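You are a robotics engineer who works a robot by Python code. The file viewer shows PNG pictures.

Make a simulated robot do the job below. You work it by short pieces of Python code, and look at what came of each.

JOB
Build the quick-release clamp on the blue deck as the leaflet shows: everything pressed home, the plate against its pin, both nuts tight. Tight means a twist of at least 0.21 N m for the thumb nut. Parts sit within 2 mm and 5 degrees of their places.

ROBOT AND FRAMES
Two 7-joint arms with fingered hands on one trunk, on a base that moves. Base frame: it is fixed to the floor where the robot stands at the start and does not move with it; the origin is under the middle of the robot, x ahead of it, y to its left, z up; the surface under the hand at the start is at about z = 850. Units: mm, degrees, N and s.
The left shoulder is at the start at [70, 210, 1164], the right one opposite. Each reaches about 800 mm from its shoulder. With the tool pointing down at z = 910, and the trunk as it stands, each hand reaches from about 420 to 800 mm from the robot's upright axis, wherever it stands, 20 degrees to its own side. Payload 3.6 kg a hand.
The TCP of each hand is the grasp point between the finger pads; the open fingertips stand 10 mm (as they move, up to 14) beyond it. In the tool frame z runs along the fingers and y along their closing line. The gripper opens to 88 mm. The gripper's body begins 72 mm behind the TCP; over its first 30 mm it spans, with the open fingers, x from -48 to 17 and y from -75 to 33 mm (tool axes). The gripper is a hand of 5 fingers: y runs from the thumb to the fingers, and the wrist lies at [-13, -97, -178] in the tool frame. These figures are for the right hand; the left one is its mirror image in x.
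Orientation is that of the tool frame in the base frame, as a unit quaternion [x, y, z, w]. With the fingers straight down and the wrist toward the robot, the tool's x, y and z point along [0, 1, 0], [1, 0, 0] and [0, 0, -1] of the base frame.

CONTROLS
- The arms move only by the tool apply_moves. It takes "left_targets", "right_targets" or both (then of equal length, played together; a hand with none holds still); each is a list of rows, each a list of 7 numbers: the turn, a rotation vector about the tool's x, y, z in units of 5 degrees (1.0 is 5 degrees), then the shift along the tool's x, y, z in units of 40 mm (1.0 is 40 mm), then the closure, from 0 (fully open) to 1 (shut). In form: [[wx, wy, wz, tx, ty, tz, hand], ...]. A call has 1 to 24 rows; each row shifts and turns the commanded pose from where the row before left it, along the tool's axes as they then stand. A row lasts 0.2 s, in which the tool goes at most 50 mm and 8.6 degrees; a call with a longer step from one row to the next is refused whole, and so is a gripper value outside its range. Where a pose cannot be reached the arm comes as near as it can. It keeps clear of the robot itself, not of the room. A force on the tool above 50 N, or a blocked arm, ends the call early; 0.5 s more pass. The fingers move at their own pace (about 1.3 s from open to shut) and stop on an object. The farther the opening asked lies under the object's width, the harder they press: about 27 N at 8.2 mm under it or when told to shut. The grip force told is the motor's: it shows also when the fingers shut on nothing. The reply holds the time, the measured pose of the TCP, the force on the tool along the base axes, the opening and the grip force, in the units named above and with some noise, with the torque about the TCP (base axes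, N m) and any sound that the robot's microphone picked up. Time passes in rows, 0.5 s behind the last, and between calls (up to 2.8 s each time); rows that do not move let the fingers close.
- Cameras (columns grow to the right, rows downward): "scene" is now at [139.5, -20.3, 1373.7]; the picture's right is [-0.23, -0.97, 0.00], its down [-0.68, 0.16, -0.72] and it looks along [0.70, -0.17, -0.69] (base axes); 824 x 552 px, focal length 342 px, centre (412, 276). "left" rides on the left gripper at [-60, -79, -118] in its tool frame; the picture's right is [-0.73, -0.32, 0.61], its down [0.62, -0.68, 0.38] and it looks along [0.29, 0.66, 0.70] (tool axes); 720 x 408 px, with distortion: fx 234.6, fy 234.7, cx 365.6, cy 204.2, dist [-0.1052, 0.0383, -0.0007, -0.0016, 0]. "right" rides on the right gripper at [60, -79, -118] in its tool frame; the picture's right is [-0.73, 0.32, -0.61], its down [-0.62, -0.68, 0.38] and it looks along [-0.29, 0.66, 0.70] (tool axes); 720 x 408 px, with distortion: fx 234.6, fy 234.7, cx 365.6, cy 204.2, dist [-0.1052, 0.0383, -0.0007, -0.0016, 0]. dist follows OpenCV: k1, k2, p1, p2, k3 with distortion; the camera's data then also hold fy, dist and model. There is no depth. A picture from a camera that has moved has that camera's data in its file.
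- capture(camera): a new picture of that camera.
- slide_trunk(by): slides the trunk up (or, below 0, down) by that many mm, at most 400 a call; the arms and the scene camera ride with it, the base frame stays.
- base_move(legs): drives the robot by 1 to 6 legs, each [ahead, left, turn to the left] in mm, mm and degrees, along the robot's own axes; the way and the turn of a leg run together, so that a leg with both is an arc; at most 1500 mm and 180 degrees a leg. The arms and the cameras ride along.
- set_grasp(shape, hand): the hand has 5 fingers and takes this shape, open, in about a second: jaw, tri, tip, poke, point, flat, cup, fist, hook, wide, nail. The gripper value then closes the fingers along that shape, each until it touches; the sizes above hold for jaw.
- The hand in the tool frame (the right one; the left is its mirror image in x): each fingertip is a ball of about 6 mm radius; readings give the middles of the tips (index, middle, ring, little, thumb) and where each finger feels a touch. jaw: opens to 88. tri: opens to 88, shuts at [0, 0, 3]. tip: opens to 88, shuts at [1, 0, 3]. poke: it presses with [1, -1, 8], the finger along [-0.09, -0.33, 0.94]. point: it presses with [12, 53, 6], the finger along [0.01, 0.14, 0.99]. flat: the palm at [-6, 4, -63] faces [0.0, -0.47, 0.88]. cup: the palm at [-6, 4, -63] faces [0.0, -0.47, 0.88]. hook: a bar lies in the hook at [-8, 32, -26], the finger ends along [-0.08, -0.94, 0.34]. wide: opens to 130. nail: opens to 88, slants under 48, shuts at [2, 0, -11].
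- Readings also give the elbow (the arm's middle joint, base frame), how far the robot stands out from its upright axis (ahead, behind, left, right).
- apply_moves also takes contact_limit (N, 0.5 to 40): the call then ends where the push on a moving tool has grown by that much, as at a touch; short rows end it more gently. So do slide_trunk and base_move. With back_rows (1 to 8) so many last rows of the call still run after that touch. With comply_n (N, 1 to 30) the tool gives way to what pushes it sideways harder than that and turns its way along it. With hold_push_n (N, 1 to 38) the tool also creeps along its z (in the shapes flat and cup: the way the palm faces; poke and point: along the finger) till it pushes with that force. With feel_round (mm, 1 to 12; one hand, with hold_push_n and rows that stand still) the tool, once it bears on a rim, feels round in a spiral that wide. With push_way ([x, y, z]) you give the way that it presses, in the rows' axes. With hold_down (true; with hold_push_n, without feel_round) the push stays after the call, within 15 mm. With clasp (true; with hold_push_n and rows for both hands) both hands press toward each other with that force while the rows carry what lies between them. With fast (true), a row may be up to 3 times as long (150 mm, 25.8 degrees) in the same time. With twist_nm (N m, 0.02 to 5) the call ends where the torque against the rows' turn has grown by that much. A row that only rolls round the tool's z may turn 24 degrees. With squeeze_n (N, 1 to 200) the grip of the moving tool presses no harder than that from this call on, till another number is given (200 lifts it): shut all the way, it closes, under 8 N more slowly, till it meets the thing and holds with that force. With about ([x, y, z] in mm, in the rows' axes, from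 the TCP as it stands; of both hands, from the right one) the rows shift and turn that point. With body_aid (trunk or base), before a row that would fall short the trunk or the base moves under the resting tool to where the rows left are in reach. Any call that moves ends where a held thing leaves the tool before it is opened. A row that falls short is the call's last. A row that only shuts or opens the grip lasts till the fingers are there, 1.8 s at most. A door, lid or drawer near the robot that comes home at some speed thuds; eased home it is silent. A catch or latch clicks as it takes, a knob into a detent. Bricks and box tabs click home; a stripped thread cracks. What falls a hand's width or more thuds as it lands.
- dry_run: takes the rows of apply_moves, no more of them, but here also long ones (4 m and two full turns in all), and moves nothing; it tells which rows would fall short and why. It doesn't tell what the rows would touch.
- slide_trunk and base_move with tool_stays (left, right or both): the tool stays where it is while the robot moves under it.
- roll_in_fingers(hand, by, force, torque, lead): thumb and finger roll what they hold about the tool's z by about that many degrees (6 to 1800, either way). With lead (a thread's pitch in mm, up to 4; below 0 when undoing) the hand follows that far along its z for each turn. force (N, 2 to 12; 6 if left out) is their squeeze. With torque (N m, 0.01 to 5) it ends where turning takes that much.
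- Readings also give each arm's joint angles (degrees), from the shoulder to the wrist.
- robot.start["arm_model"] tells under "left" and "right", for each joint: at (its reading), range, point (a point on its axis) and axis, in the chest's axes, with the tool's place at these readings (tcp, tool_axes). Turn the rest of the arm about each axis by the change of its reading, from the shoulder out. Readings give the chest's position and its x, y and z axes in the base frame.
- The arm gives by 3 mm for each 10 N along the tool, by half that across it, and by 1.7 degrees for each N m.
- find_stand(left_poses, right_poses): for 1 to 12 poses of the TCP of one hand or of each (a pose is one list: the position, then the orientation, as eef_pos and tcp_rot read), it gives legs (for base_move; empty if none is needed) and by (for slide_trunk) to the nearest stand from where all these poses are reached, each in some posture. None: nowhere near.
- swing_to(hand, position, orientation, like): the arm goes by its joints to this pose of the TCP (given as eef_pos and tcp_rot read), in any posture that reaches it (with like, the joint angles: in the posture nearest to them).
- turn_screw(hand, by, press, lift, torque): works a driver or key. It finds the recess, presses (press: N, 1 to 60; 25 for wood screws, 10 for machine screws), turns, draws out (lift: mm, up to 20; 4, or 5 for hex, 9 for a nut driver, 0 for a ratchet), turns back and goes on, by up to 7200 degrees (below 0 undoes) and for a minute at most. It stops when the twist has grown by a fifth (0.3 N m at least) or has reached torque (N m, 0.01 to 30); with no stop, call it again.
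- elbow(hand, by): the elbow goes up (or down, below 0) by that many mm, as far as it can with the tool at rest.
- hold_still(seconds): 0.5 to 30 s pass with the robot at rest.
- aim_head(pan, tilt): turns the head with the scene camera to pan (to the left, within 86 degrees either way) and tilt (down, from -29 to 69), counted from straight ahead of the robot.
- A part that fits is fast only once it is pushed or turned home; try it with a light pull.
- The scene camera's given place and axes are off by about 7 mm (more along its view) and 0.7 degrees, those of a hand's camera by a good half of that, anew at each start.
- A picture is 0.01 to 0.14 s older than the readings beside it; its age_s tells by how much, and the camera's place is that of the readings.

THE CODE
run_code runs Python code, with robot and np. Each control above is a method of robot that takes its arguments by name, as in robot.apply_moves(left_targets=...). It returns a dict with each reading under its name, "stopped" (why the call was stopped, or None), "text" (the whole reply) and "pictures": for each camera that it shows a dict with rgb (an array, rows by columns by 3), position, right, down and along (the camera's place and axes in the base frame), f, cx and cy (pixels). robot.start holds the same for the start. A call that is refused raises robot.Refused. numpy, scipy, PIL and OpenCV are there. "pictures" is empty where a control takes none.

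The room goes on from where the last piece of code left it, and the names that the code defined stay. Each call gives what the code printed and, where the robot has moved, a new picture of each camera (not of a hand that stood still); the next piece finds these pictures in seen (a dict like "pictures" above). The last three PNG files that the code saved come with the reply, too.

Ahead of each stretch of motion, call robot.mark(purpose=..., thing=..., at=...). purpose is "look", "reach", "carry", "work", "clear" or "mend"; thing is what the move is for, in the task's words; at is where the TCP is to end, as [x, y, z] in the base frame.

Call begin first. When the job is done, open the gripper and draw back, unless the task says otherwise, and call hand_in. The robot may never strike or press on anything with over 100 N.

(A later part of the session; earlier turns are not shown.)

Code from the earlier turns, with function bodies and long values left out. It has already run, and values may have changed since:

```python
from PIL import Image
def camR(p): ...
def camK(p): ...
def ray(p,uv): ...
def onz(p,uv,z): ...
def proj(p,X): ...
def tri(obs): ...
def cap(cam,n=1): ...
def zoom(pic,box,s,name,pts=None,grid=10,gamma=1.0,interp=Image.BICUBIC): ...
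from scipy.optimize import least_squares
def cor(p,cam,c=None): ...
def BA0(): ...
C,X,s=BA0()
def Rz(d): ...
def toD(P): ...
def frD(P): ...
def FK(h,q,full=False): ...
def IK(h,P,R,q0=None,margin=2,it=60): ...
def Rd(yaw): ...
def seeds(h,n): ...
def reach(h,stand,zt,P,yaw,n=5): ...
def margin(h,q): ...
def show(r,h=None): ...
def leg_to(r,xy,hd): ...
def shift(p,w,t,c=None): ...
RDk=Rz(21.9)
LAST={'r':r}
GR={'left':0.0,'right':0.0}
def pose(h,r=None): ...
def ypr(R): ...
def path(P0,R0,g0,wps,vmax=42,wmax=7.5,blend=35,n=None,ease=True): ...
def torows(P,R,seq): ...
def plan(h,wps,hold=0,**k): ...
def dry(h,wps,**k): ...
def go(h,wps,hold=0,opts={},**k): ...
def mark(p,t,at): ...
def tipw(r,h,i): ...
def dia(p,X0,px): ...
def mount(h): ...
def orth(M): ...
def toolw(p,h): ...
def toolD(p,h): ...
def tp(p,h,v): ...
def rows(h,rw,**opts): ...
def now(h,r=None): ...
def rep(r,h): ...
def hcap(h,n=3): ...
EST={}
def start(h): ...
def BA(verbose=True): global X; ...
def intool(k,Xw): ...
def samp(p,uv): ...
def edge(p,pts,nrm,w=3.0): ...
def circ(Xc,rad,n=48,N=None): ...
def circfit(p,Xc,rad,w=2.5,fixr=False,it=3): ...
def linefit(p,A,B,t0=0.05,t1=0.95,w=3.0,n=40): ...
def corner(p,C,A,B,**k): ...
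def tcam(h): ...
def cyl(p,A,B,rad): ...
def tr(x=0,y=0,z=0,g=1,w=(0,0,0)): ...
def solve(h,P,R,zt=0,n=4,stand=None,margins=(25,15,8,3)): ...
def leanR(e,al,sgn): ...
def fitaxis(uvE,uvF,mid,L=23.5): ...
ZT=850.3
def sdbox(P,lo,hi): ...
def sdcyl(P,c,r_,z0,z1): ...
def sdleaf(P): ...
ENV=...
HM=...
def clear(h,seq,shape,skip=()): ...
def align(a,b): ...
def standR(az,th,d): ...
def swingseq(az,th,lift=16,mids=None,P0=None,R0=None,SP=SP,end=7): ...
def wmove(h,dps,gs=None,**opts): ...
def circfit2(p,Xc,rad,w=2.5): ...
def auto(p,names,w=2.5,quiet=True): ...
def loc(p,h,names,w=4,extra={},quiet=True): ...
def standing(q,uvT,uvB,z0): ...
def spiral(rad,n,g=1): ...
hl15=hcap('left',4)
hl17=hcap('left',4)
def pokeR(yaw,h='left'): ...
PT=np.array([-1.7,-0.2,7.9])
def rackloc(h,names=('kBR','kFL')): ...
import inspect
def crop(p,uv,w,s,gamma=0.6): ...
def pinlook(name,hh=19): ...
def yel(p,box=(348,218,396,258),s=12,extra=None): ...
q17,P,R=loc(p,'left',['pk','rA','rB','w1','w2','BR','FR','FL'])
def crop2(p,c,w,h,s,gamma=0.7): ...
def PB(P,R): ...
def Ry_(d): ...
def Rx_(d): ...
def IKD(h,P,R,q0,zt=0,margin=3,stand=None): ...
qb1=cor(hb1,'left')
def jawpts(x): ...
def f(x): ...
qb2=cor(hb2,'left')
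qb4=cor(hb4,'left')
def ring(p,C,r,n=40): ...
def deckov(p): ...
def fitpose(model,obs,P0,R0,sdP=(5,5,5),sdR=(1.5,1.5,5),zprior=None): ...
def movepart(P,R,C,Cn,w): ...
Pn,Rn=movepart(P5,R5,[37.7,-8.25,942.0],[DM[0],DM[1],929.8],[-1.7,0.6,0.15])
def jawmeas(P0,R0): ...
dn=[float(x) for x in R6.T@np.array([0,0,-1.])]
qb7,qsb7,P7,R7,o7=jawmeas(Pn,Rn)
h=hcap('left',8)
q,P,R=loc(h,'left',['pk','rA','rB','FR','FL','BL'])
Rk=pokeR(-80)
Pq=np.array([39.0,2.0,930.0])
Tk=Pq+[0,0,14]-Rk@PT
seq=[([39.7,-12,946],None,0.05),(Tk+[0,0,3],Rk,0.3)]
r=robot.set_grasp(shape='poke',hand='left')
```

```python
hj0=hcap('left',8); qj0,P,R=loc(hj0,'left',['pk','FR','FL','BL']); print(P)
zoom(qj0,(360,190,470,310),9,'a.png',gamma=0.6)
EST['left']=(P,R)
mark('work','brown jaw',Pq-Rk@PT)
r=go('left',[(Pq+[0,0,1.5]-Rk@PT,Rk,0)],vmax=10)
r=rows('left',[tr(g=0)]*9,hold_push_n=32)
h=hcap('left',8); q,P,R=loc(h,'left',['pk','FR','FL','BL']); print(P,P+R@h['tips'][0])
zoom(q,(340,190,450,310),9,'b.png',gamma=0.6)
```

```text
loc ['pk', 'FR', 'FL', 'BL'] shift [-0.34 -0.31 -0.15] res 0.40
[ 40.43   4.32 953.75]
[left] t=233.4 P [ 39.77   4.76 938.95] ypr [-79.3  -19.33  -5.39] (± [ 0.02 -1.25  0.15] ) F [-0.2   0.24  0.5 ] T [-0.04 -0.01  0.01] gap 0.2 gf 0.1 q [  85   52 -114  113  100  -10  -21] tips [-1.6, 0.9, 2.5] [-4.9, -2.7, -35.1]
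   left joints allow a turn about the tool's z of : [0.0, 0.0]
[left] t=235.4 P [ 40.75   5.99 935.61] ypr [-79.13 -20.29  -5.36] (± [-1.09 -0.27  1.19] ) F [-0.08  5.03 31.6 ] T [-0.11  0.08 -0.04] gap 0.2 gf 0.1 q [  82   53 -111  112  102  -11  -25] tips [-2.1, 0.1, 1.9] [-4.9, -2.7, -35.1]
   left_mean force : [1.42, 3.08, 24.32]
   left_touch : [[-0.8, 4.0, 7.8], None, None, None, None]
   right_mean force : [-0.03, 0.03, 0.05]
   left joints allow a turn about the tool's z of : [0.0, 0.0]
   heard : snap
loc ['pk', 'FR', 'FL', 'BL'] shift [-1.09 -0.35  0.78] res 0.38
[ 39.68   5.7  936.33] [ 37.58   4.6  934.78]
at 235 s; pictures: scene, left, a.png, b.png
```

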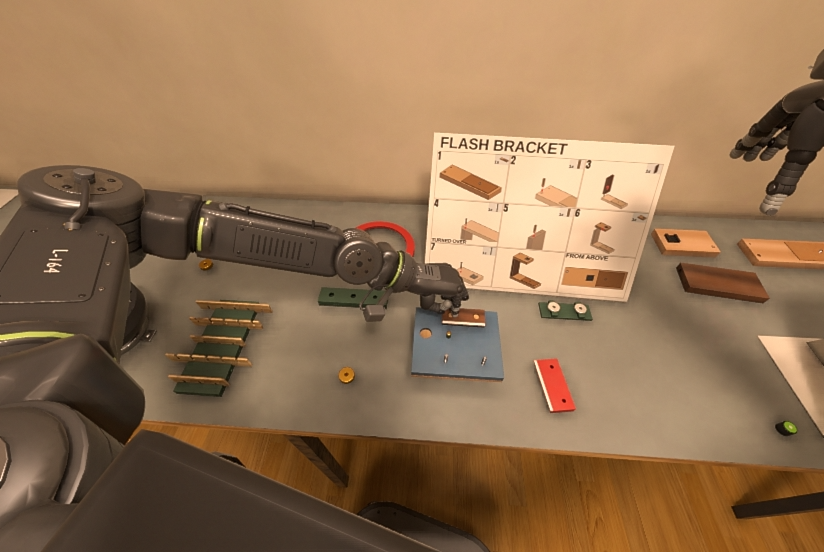

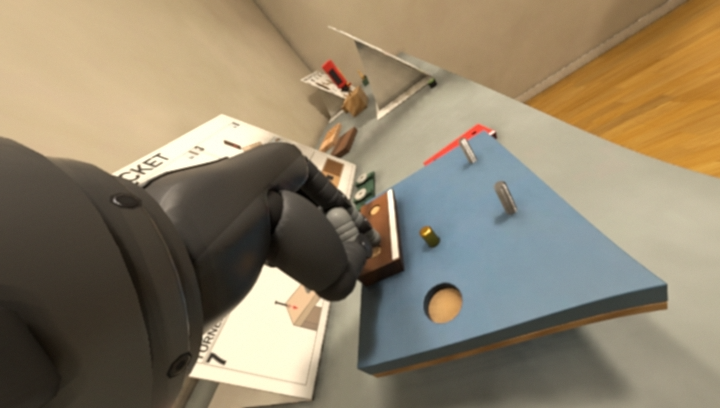

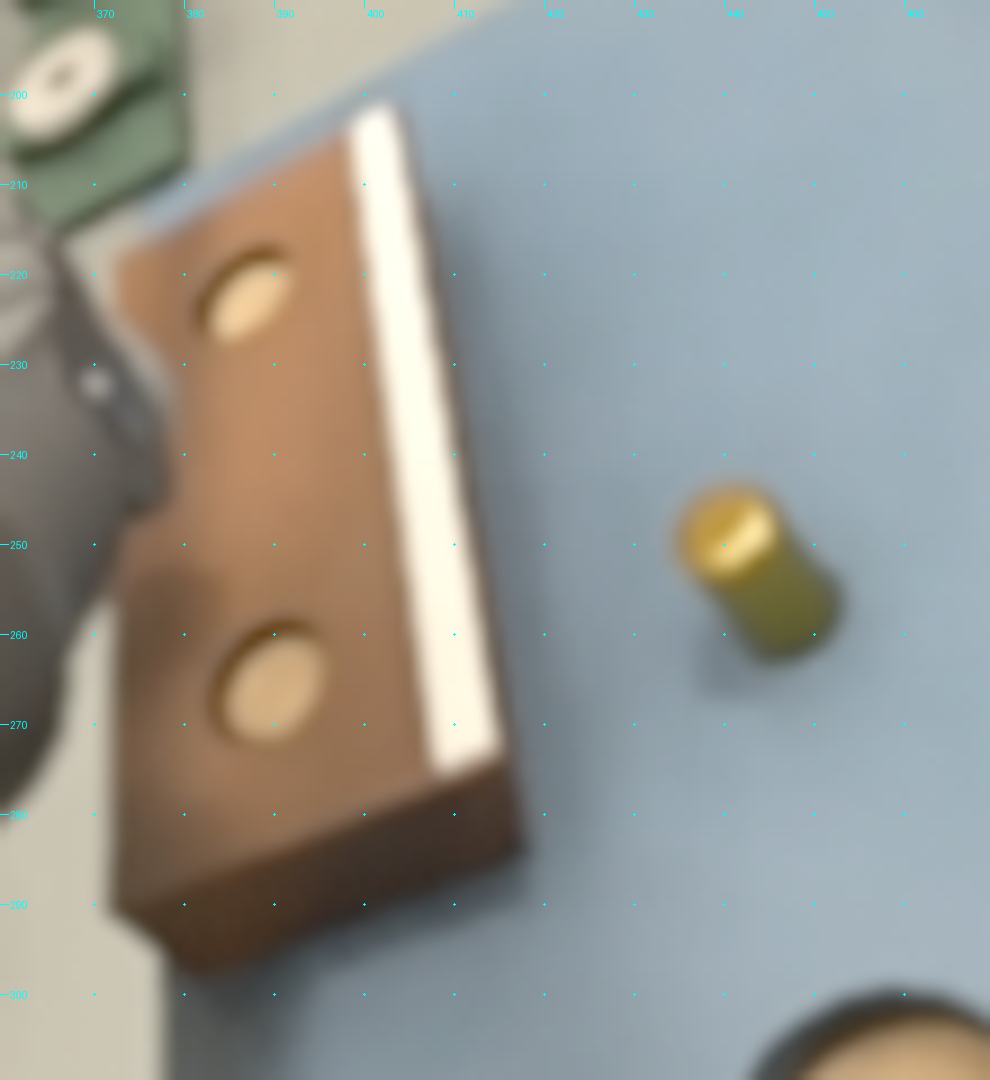

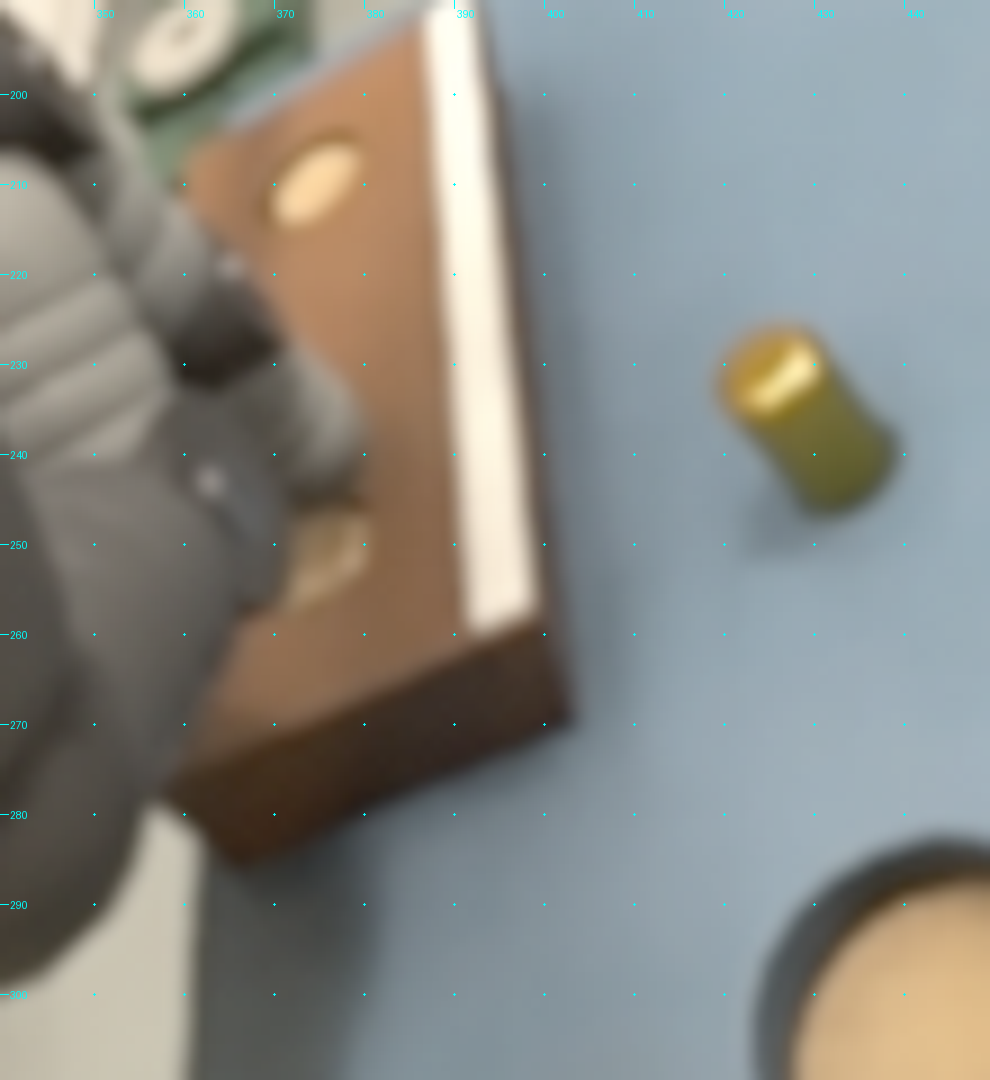

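```python
mark('work','brown jaw',[40,-22,936])
r=wmove('left',[[0,0,12],[0,-5,19],[0,-19,19],[0,-27,15]])
P,R=now('left')
r=wmove('left',[[40-P[0],-22-P[1],938.0-P[2]]])
r=rows('left',[tr(g=0)]*9,hold_push_n=32)
h=hcap('left',8); q,P,R=loc(h,'left',['pk','FR','FL']); print(P,P+R@h['tips'][0])
```

```text
[left] t=236.9 P [ 40.08 -21.53 937.92] ypr [-79.2  -19.48  -5.61] (± [ 0.17 -0.21  1.08] ) F [ 0.37  1.23 -0.1 ] T [-0.    0.01 -0.01] gap 0.2 gf 0.0 q [  88   46 -117  112   87   -8   -5] tips [-2.1, 0.1, 1.9] [-4.9, -2.7, -35.1]
   left joints allow a turn about the tool's z of : [0.0, 0.0]
[left] t=237.8 P [ 40.19 -21.79 937.4 ] ypr [-79.16 -19.42  -5.5 ] (± [-0.31 -0.1   1.4 ] ) F [-0.24 -0.2   0.5 ] T [-0.01 -0.03 -0.01] gap 0.2 gf 0.1 q [  86   47 -115  112   87   -9   -5] tips [-2.0, -2.4, 2.0] [-5.9, -3.0, -34.5]
   left joints allow a turn about the tool's z of : [0.0, 0.0]
[left] t=240.2 P [ 39.77 -21.41 935.98] ypr [-79.16 -20.25  -5.29] (± [-0.91 -0.35  0.42] ) F [ 0.69  6.31 30.  ] T [-0.04  0.08 -0.05] gap 0.2 gf 0.0 q [  85   47 -115  111   89   -8   -8] tips [-2.0, -2.4, 2.0] [-5.9, -3.0, -34.5]
   left_mean force : [3.02, 3.35, 25.87]
   left_touch : [[-2.5, 1.0, 7.3], None, None, None, None]
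   right_mean force : [-0.04, 0.26, 0.01]
   left joints allow a turn about the tool's z of : [0.0, 0.0]
loc ['pk', 'FR'] shift [-0.48 -0.31  0.29] res 0.12
[ 39.2  -21.78 936.27] [ 36.76 -20.59 933.74]
at 240 s; pictures: scene, left
```

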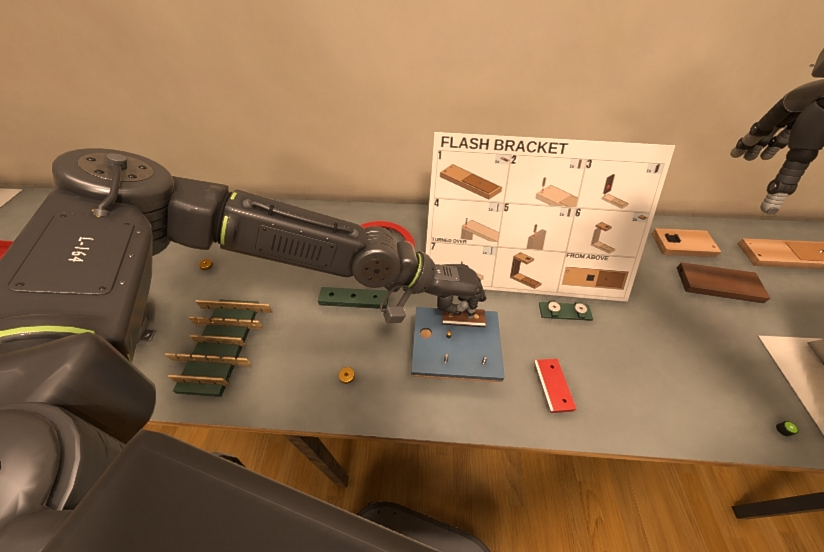

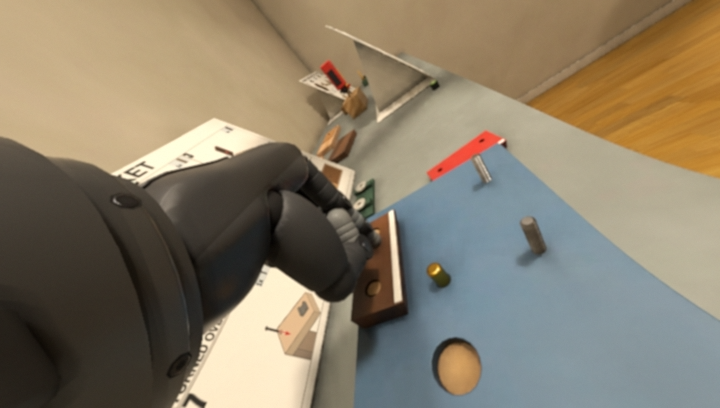

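```python
zoom(qb2,(388,50,475,135),12,'a.png',gamma=0.7)
zoom(qb4,(400,70,485,150),12,'b.png',gamma=0.7)
zoom(cor(hl15,'left'),(175,335,235,407),14,'c.png',gamma=0.8)
```

```text
at 240 s; pictures: a.png, b.png, c.png
```

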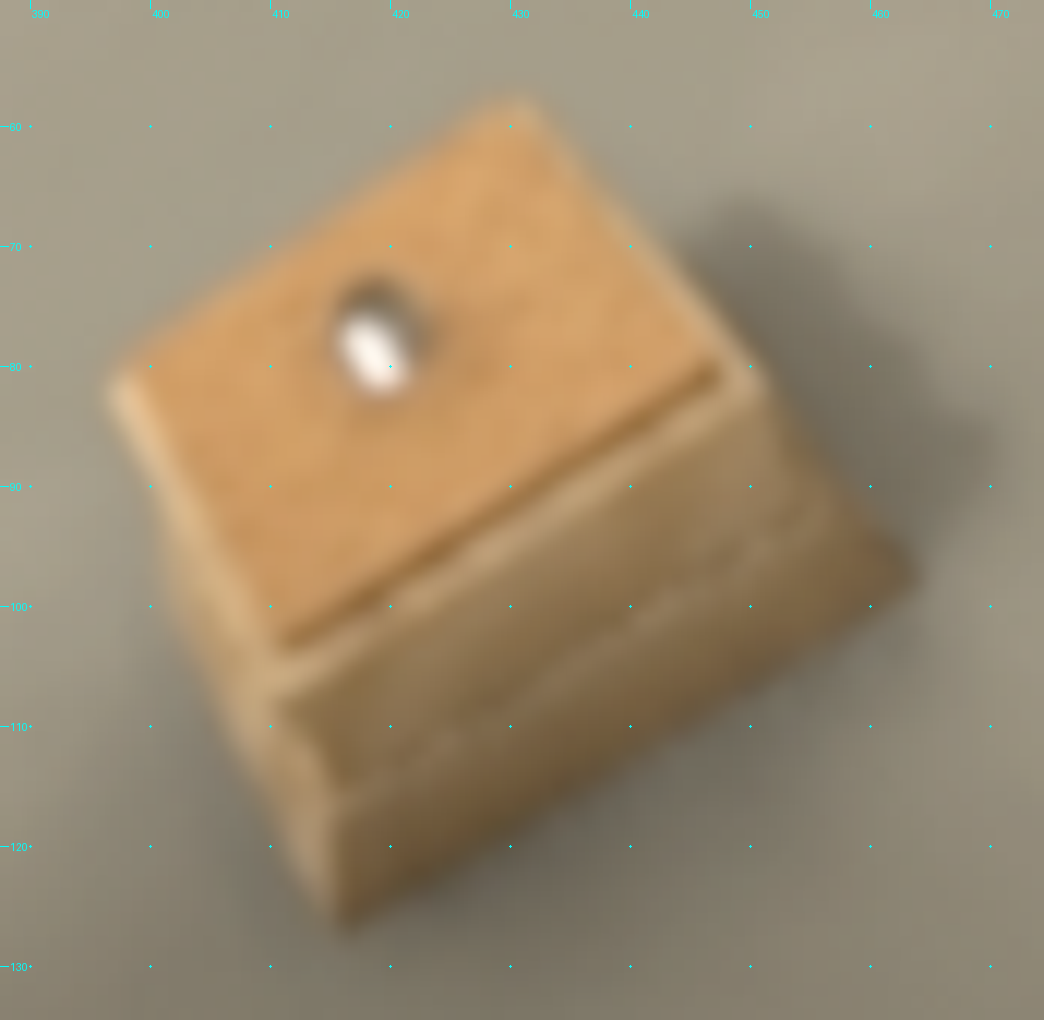

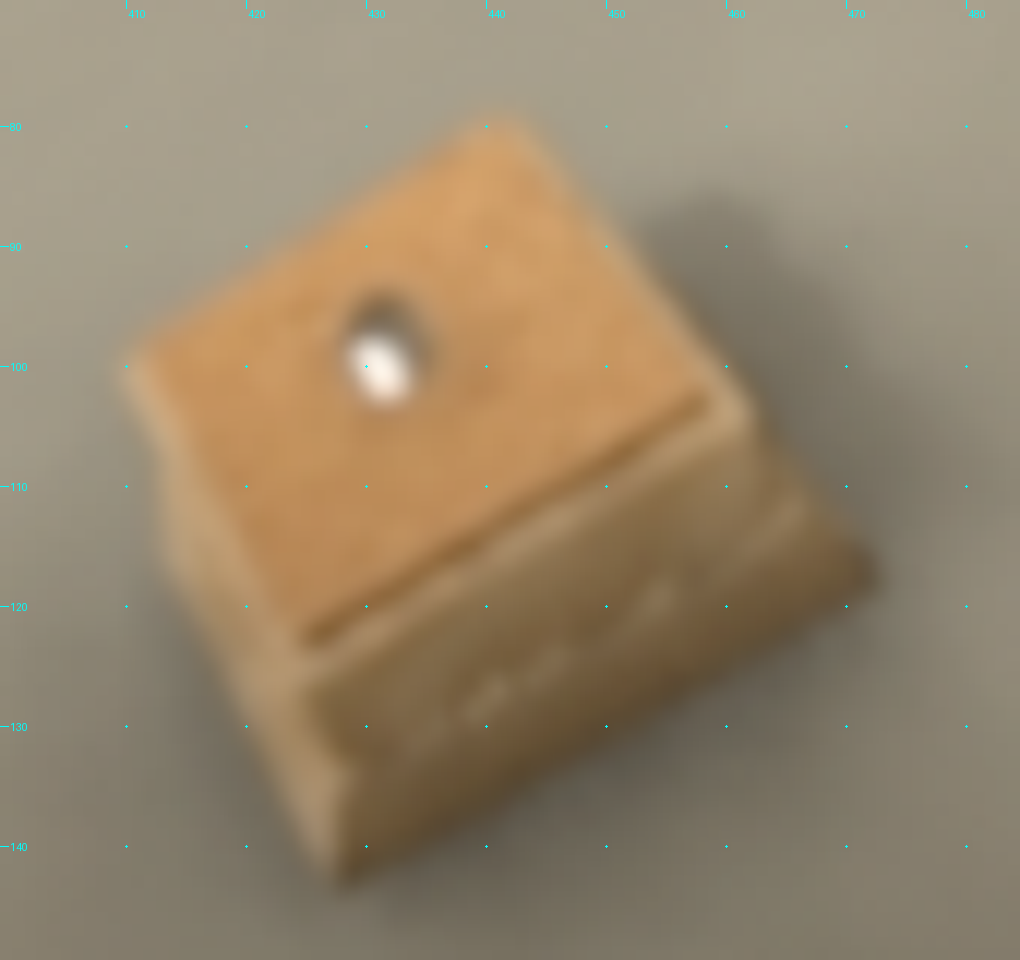

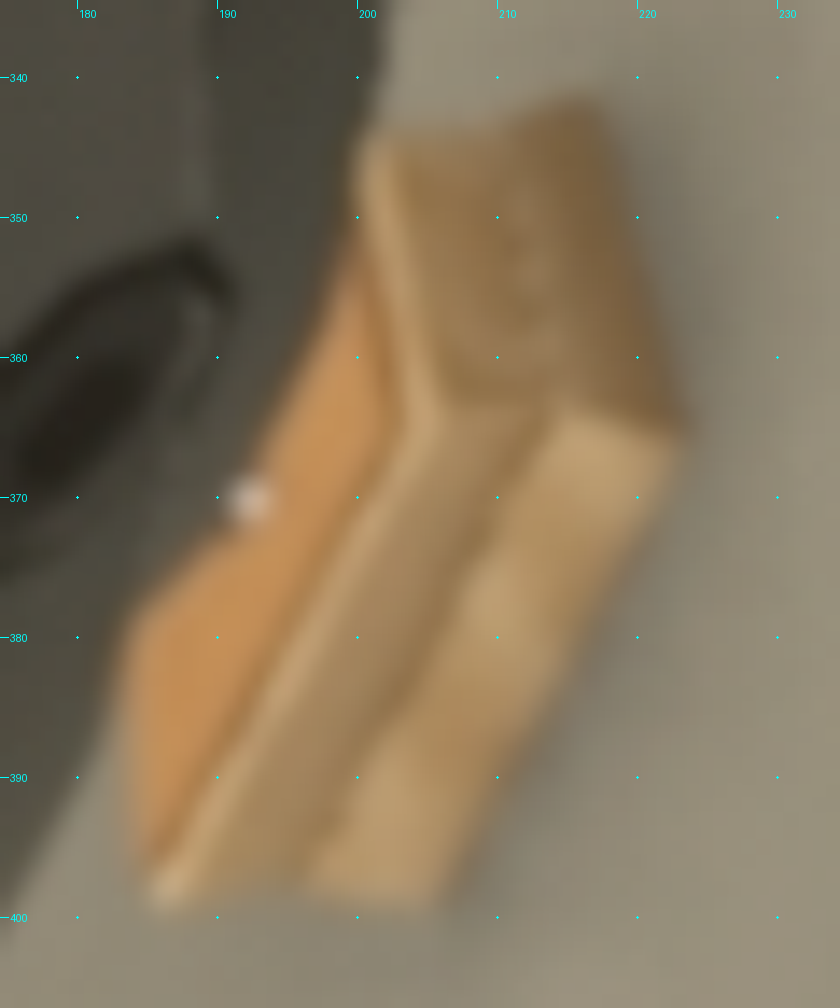

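```python
def plpts(x):
    a,b,th,L,Wt,Wb,Hn,Ht,Hs=x
    u=np.array([np.cos(np.radians(th)),np.sin(np.radians(th)),0]); v=np.array([-u[1],u[0],0]); c=np.array([a,b,ZT]); z=np.array([0,0,1.]); o={'s':c+Hs*z}
    for su,nu in ((-1,'m'),(1,'p')):
        for sv,nv in ((-1,'m'),(1,'p')):
            o['t'+nu+nv]=c+su*Wt/2*u+sv*L/2*v+Ht*z; o['n'+nu+nv]=c+su*Wt/2*u+sv*L/2*v+Hn*z; o['b'+nu+nv]=c+su*Wb/2*u+sv*L/2*v
    return o
OP=[(qb1,{'tmp':(417.3,115.5),'tpp':(448.3,96.2),'tpm':(467.3,121.7),'tmm':(431.3,142.2),'bmm':(434.6,157.2),'bpm':(477.3,134),'bmp':(420.3,130.5),'s':(438.3,113.8)}),
(qb2,{'tmp':(396.0,81.3),'tpp':(431.2,56.8),'tpm':(451.7,81.5),'tmm':(409.5,107.5),'bmm':(415.8,127.7),'bpm':(464.5,98),'nmm':(415.7,116.2),'s':(418.7,75.2)}),
(qb4,{'tmp':(409.3,99.3),'tpp':(441.7,78.3),'tpm':(462.7,104),'tmm':(423.7,126.7),'bmm':(427.7,143.7),'bpm':(473,118.3),'nmm':(428.5,133.3)}),
(cor(hl15,'left'),{'tmm':(205.7,363.7),'tpm':(201.5,344),'tmp':(186,399.7),'bmm':(223.7,366),'bpm':(217,341),'bmp':(205.5,399.5),'nmm':(214,363.7),'nmp':(195.5,398)})]
def f(x):
    M=plpts(x[:9]); return np.r_[np.concatenate([(proj(p,frD(M[k]))[0]-uv+x[9+2*i:11+2*i]) for i,(p,o) in enumerate(OP) for k,uv in o.items()]),x[9:]*0.7]
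so=least_squares(f,np.r_[306,508,15,40,38,46,10,20,26,np.zeros(8)],loss='soft_l1',f_scale=0.5); print(so.x,np.abs(so.fun).max()); PL=so.x[:9]
for p,c in [(qb1,(337,157)),(qb2,(311,138)),(qb4,(324,148))]: pass
W=Image.new('RGB',(1440,480))
for i,(p,c) in enumerate([(qb1,(337,157)),(qb2,(311,138)),(qb4,(324,148))]): W.paste(crop(p,c,20,12),(i*480,0))
W.save('a.png')
s=cap('scene',8); qs=cor(s,'scene'); zoom(qs,(330,360,365,392),24,'b.png',gamma=0.7)
zoom(qs,(525,290,605,425),8,'c.png',gamma=0.9)
for yaw in [PL[2]-90,PL[2],PL[2]+90]:
    for ln in (0,-8,8):
        for zt in (0,55):
            m,qq_,d=solve('left',[PL[0],PL[1],871],Rd(yaw)@Ry_(ln),zt=zt,n=2); print(round(yaw),ln,zt,m,None if qq_ is None else np.round(qq_),round(d))
```

```text
[308.   508.96   5.15  42.55  33.16  41.94   9.99  19.17  24.84  -0.43   0.13   0.83   0.54  -0.07  -0.18  -0.48   0.45] 0.9631921046873398
-85 0 0 -1 None 718
-85 0 55 -1 None 729
-85 -8 0 -1 None 741
-85 -8 55 -1 None 752
-85 8 0 -1 None 696
-85 8 55 -1 None 707
5 0 0 25 [  85.   58. -115.   37.  118.  -34.   -9.] 586
5 0 55 15 [  72.   50. -108.   21.  131.  -33.  -22.] 599
5 -8 0 15 [  80.   56. -110.   26.  135.  -39.  -23.] 596
5 -8 55 -1 None 609
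5 8 0 25 [  88.   59. -119.   44.   99.  -32.    7.] 576
5 8 55 25 [  77.   53. -114.   33.  109.  -27.   -2.] 590
95 0 0 -1 None 634
95 0 55 -1 None 646
95 -8 0 -1 None 611
95 -8 55 -1 None 624
95 8 0 -1 None 658
95 8 55 -1 None 670
at 240 s; pictures: a.png, b.png, c.png
```

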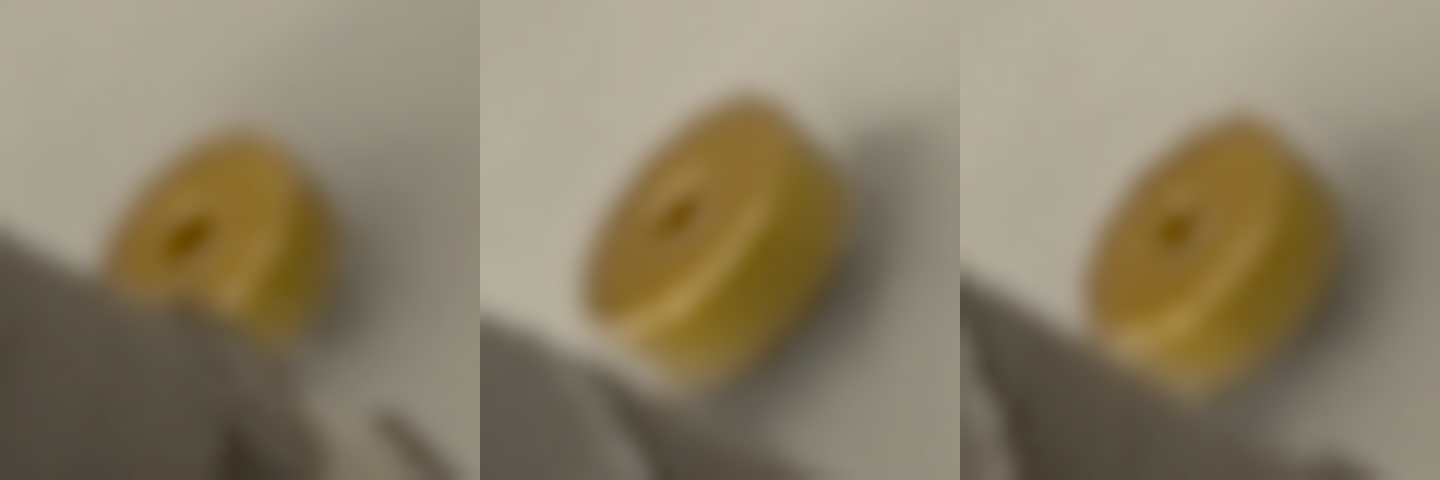

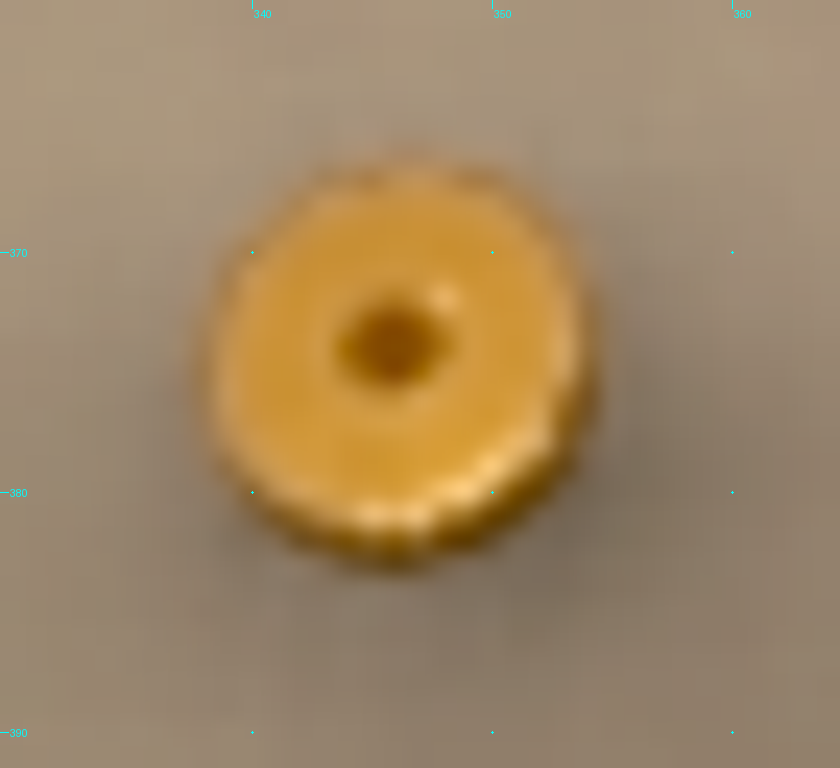

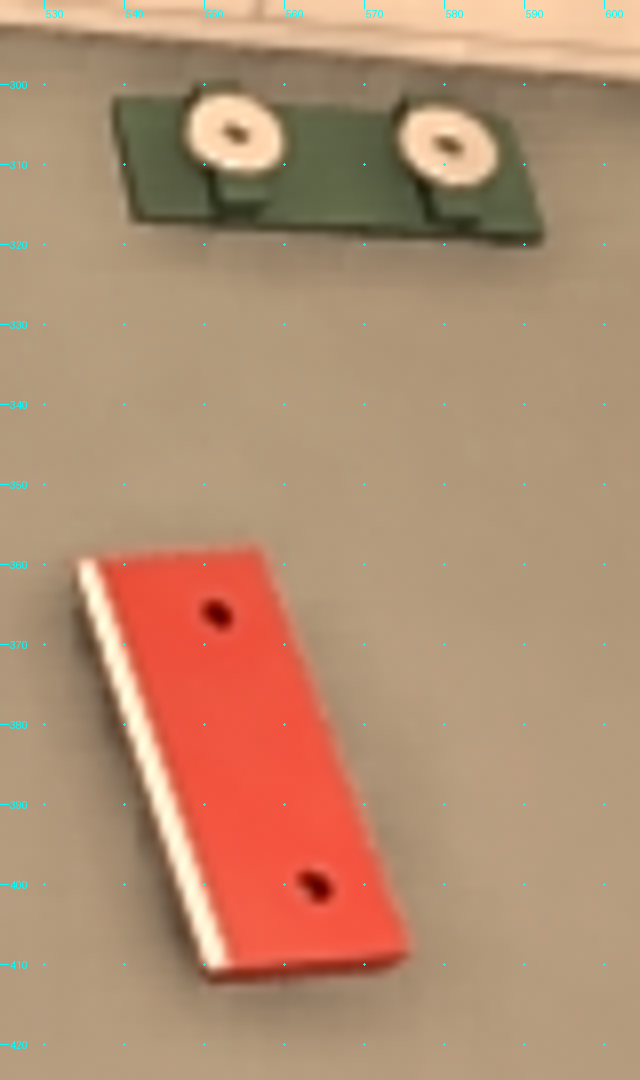

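```python
def onb(p,uv,b):
    o=toD(np.array(p['position'])); d=RDk@ray(p,uv); return o+d*(b-o[1])/d[1]
for n,uv in [('lip top',(415.3,272.3)),('lip in',(407.7,276)),('lip bot',(418.3,284.5)),('back top',(371.7,290.7)),('back bot',(382,298.7))]: print(n,onb(qj0,uv,25.7))
for k in ['rA','rB','rc1','rc2','rc3','rc4']: print(k,toD(X[k]))
p=cor(hl17,'left'); uv=proj(p,(X['rA']+X['rB'])/2)[0]; zoom(p,(uv[0]-90,uv[1]-45,uv[0]+90,uv[1]+55),7,'a.png',gamma=0.8)
zoom(q17,(505,100,665,175),8,'b.png',gamma=0.8)
pR=cap('right',6); qR=cor(pR,'right'); zoom(qR,(85,285,190,390),9,'c.png',gamma=0.9,pts=[proj(qR,X[k]) for k in ['rA','rB','rc1','rc2','rc3','rc4']])
print(HM['tri'])
print(now('right')[0],ypr(now('right')[1]),LAST['r']['right_joint angles'])
```

```text
lip top [ 20.56  25.7  931.32]
lip in [ 26.16  25.7  930.82]
lip bot [ 25.41  25.7  918.99]
back top [ 53.64  25.7  930.63]
back bot [ 53.81  25.7  918.59]
rA [ -11.98 -173.42  861.4 ]
rB [ -71.11 -182.68  861.2 ]
rc1 [  -2.04 -143.69  862.16]
rc2 [   5.69 -185.68  861.21]
rc3 [ -83.12 -199.94  861.12]
rc4 [ -89.98 -157.55  860.63]
[(-2, -38, -40, 12), (-5, -25, -70, 18), (-8, 35, -68, 11), (-63.3, -86.6, -126, 19), (-35, -80, -135, 12), (13, -97, -178, 48), (11, -64, -134, 42), (0, -55, -90, 20), (28, -55, -90, 20), (0, 13, -85, 20), (28, 13, -85, 20), (14, -20, -85, 30), (23, 20, -20, 9), (36, 18, -28, 8), (23, -2, -30, 7), (33, -2, -38, 7), (37, 28, -60, 11), (0, -11, 2, 7), (0, -22, -12, 9), (-7, 10, 3, 6), (7, 10, 3, 6), (-7, 18, -10, 8), (7, 18, -10, 8), (-6, 32, -28, 9), (8, 32, -28, 9)]
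[  42.   -277.32 1223.05] [-14.34   0.09   0.02] [121.3, 54.0, -97.2, 107.7, 83.2, -79.9, 54.5]
at 240 s; pictures: a.png, b.png, c.png
```

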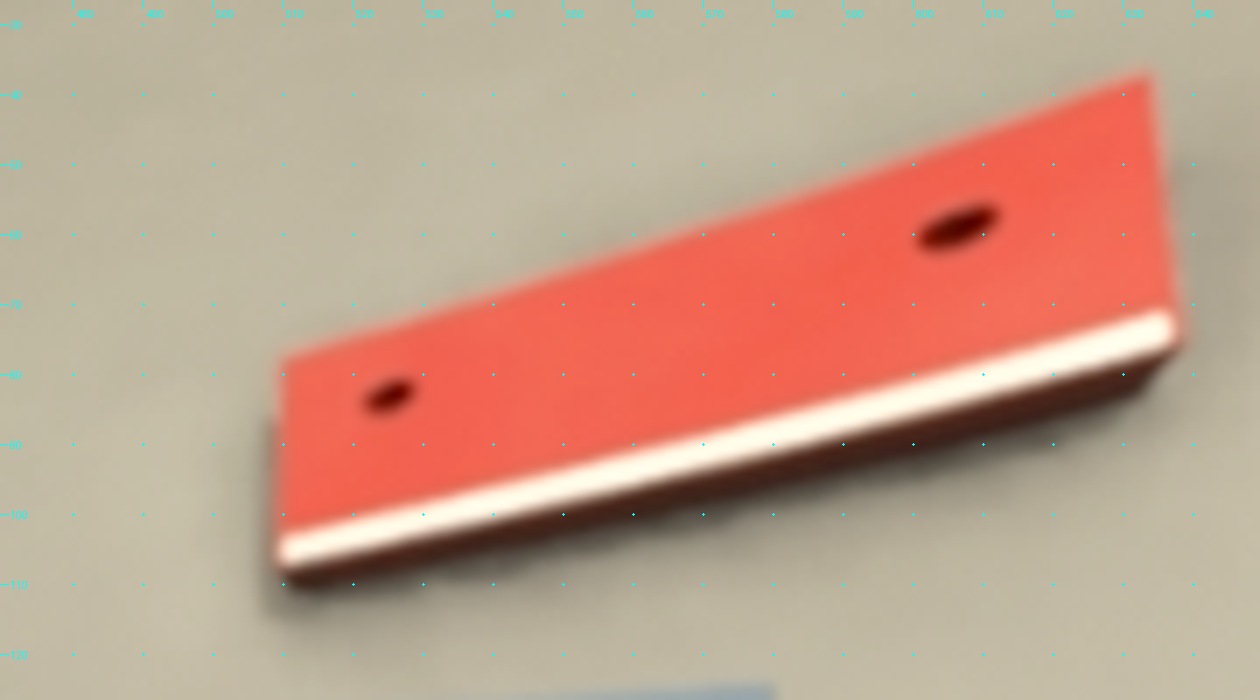

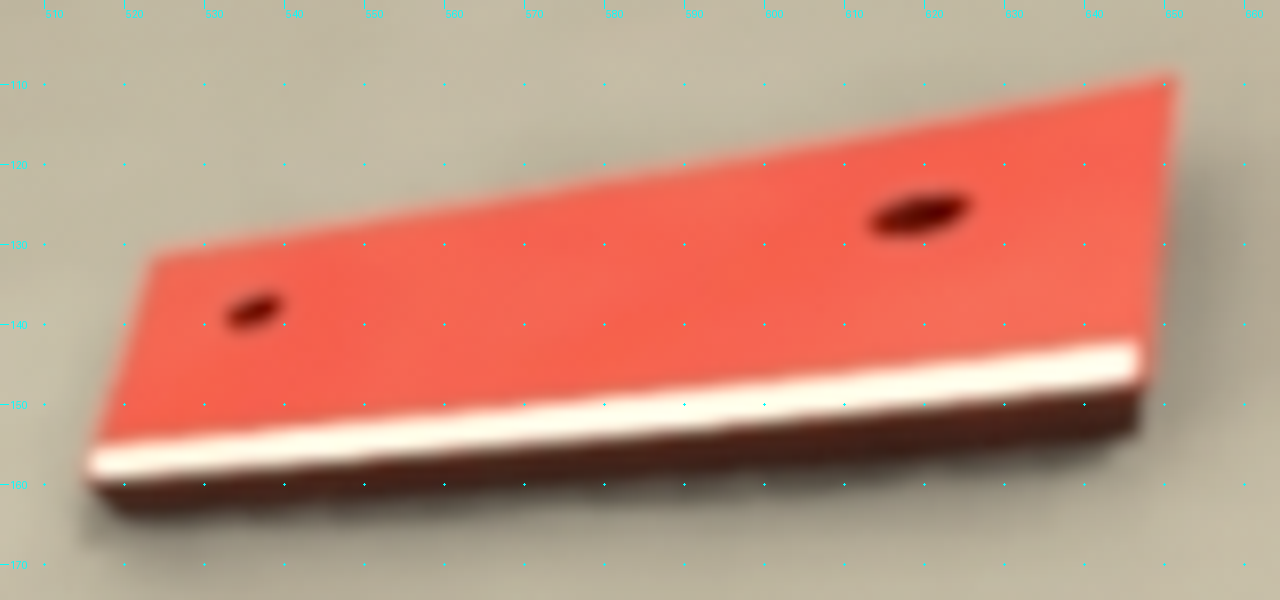

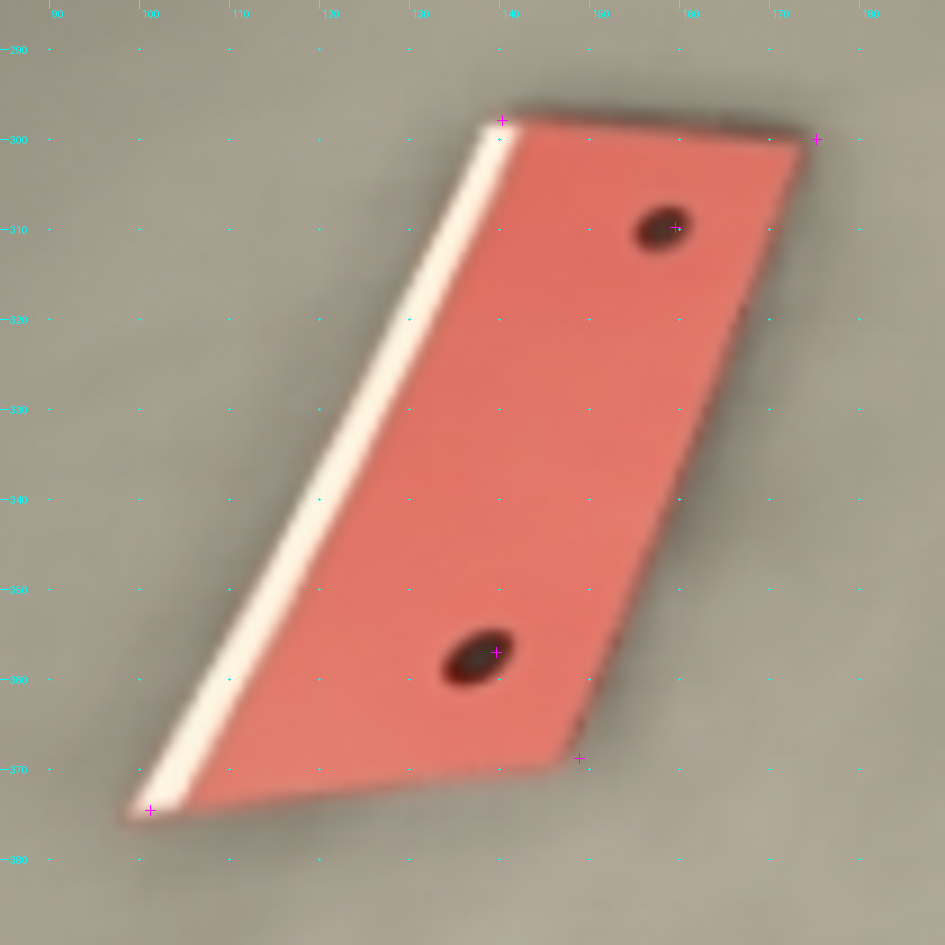

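```python
RC=np.mean([toD(X[k]) for k in ['rc1','rc2','rc3','rc4']],0); dr=toD(X['rA'])-toD(X['rB']); thr=np.degrees(np.arctan2(dr[1],dr[0]))+90; print(RC,thr)
Rr=Rd(thr)@Rx_(-3.5); Pr=np.array([RC[0],RC[1],861.5])
for P,R in [(Pr,Rr),(Pr+[0,0,40],Rr),([-36,-11.6,960],Rd(0)@Rx_(-3.5)),([-36,-11.6,928],Rd(0)@Rx_(-3.5))]:
    m,qq_,d=solve('right',P,R,zt=55); print(m,None if qq_ is None else np.round(qq_),round(d))
Rl=Rd(PL[2])@Ry_(4)@Rx_(-2); Pl=np.array([PL[0],PL[1],868])
for P,R in [(Pl,Rl),(Pl+[0,0,40],Rl),([3,-90,945],Rd(0)@Ry_(4)@Rx_(-2)),([3,-60,935],Rd(0)@Ry_(4)@Rx_(-2))]:
    m,qq_,d=solve('left',P,R,zt=55); print(m,None if qq_ is None else np.round(qq_),round(d))
def plan2(L,Rr_,**k):
    n=max(len(plan('left',L,**k)[0]),len(plan('right',Rr_,**k)[0]))
    return plan('left',L,n=n,**k),plan('right',Rr_,n=n,**k)
def go2(L,Rr_,dryrun=False,opts={},**k):
    e=dict(EST); n=0
    for h,w in (('left',L),('right',Rr_)):
        n=max(n,len(plan(h,w,**k)[0])); EST.update(e)
    if dryrun: n=min(n,24)
    (rl,sl),(rr,sr)=plan('left',L,n=n,**k),plan('right',Rr_,n=n,**k)
    if dryrun:
        EST.update(e); d=robot.dry_run(left_targets=rl,right_targets=rr); print(n,d['text']); return d,sl,sr
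    for i in range(0,n,24):
        r=robot.apply_moves(left_targets=rl[i:i+24],right_targets=rr[i:i+24],**opts)
        if r['stopped']: break
    GR['left'],GR['right']=sl[-1][2],sr[-1][2]
    return rep(r,'both')
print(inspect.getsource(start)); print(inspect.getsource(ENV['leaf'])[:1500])
```

```text
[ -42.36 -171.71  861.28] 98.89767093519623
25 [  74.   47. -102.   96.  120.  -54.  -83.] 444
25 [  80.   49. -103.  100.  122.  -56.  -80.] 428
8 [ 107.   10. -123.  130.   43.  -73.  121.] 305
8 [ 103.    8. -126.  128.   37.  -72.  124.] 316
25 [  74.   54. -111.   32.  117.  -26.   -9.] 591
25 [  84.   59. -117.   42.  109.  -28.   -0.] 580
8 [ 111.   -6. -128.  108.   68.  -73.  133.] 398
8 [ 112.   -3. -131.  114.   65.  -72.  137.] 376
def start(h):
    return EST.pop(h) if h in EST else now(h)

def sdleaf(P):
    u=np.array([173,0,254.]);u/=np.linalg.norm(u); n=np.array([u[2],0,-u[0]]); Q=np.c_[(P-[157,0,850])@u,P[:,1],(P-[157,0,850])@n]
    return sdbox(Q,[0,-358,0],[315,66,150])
at 240 s; pictures: none, as the robot has not moved
```

```python
mark('clear','brown jaw',[40,-10,975])
r=wmove('left',[[0,0,12],[0,3,32],[0,12,52]])
robot.set_grasp(shape='tri',hand='left'); r=robot.set_grasp(shape='tri',hand='right'); GR['left']=GR['right']=0; LAST['r']=r
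L=[([110,200,1010],Rd(-35)@Rx_(-8),0.2),(Pl+[-15,-15,70],Rl,0.42),(Pl+[0,0,38],Rl,0.42)]
Rw=[([-25,-215,1020],Rd(65),0.2),(Pr+[0,0,42],Rr,0.33)]
d,sl,sr=go2(L,Rw,dryrun=True,blend=70,wmax=8,vmax=44); clear('left',sl,'tri'); clear('right',sr,'tri')
dry('right',Rw+[(Pr,Rr,0.4),(Pr+[0,0,100],Rd(thr-20)@Rx_(-3.5),1),([-36,-11.6,965],Rd(0)@Rx_(-3.5),1),([-36,-11.6,928],Rd(0)@Rx_(-3.5),1)]);
```

```text
[left] t=241.5 P [ 40.36 -12.05 975.6 ] ypr [-79.19 -19.38  -5.57] (± [-0.6  -1.26  0.2 ] ) F [-0.37  0.39 -0.6 ] T [0.01 0.01 0.01] gap 0.2 gf 0.0 q [  87   51 -109  115   91  -15   -8] tips [-1.8, 0.6, 2.7] [-4.7, -3.3, -34.5]
   left joints allow a turn about the tool's z of : [0.0, 0.0]
16 every row is in reach
left fingertips at the last pose, as now bent (base frame): [[1347.0, 400.0, 904.0], [1352.0, 413.0, 904.0], [1300.0, 440.0, 952.0], [1301.0, 449.0, 958.0], [1254.0, 435.0, 902.0]]
right fingertips at the last pose, as now bent (base frame): [[725.0, -30.0, 905.0], [739.0, -32.0, 904.0], [739.0, -93.0, 948.0], [747.0, -97.0, 952.0], [709.0, -128.0, 900.0]]
clearance {}
clearance {}
32 rows
every row is in reach
right fingertips at the last pose, as now bent (base frame): [[834.0, 55.0, 930.0], [830.0, 41.0, 929.0], [770.0, 50.0, 973.0], [765.0, 43.0, 976.0], [740.0, 85.0, 925.0]]
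at 243 s; pictures: scene, left
```

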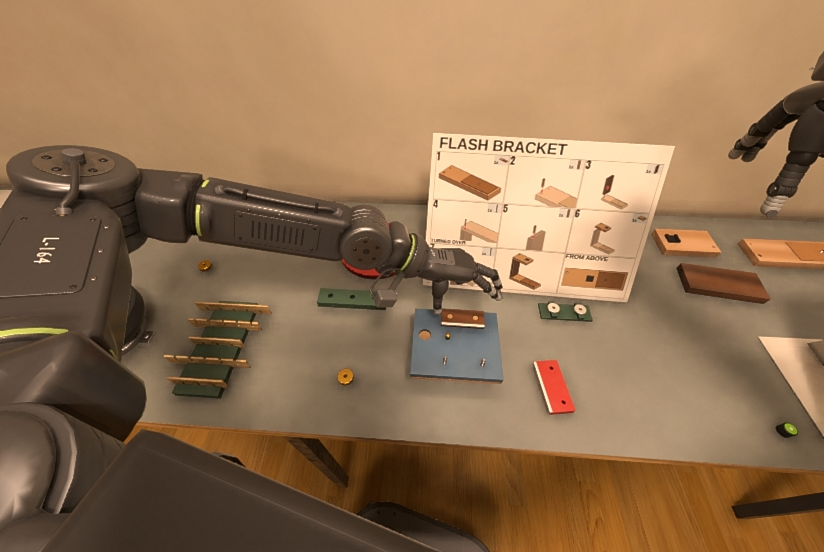

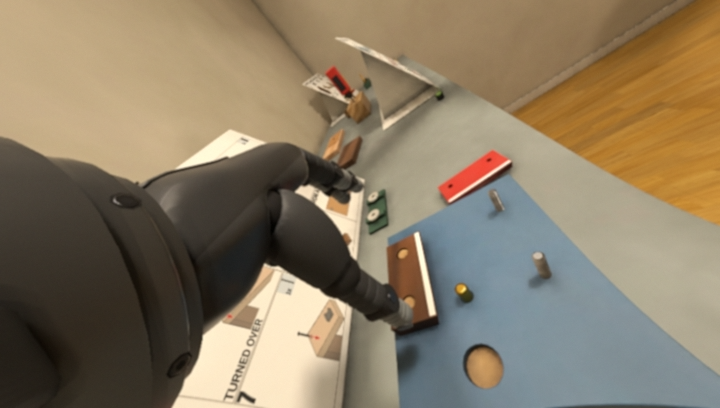

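```python
mark('reach','red jaw',Pr+[0,0,42])
r=go2(L,Rw,blend=70,wmax=8,vmax=44); print(toD(r['left_elbow']),toD(r['right_elbow']),r['right_fingertips'],r['left_fingertips'])
hr2=hcap('right',8); hp1=hcap('left',8); sr2=cap('scene',8)
```

```text
[left] t=248.0 P [309.35 508.91 903.86] ypr [ 4.81 -1.85  3.66] (± [ 0.47 -0.66 -0.46] ) F [ 0.15  0.17 -0.4 ] T [ 0.01 -0.01  0.01] gap 52.2 gf 0.0 q [ 75  60 -99  41  98 -31   0] tips [-7.1, 32.8, 3.9] [0.3, -31.5, 3.3]
[right] t=248.0 P [ -44.43 -171.58  904.21] ypr [98.75 -3.57  0.25] (± [ 0.27 -0.81  0.39] ) F [-0.19 -0.07  0.  ] T [-0.01  0.04  0.02] gap 60.3 gf 0.0 q [  80   50 -104  101  122  -55  -80] tips [7.1, 35.0, 2.8] [-0.6, -35.5, 3.7]
   left joints allow a turn about the tool's z of : [0.0, 0.0]
   right joints allow a turn about the tool's z of : [40.0, -130.0]
[ -66.77  440.18 1178.3 ] [-245.97 -429.63 1184.6 ] [[7.1, 35.0, 2.8], [-7.3, 35.2, 2.7], [-20.9, -5.1, -45.1], [-31.5, -6.8, -52.0], [-0.6, -35.5, 3.7]] [[-7.1, 32.8, 3.9], [6.7, 30.8, 2.8], [20.7, -6.7, -46.8], [31.5, -7.4, -52.4], [0.3, -31.5, 3.3]]
at 248 s; pictures: scene, right, left
```

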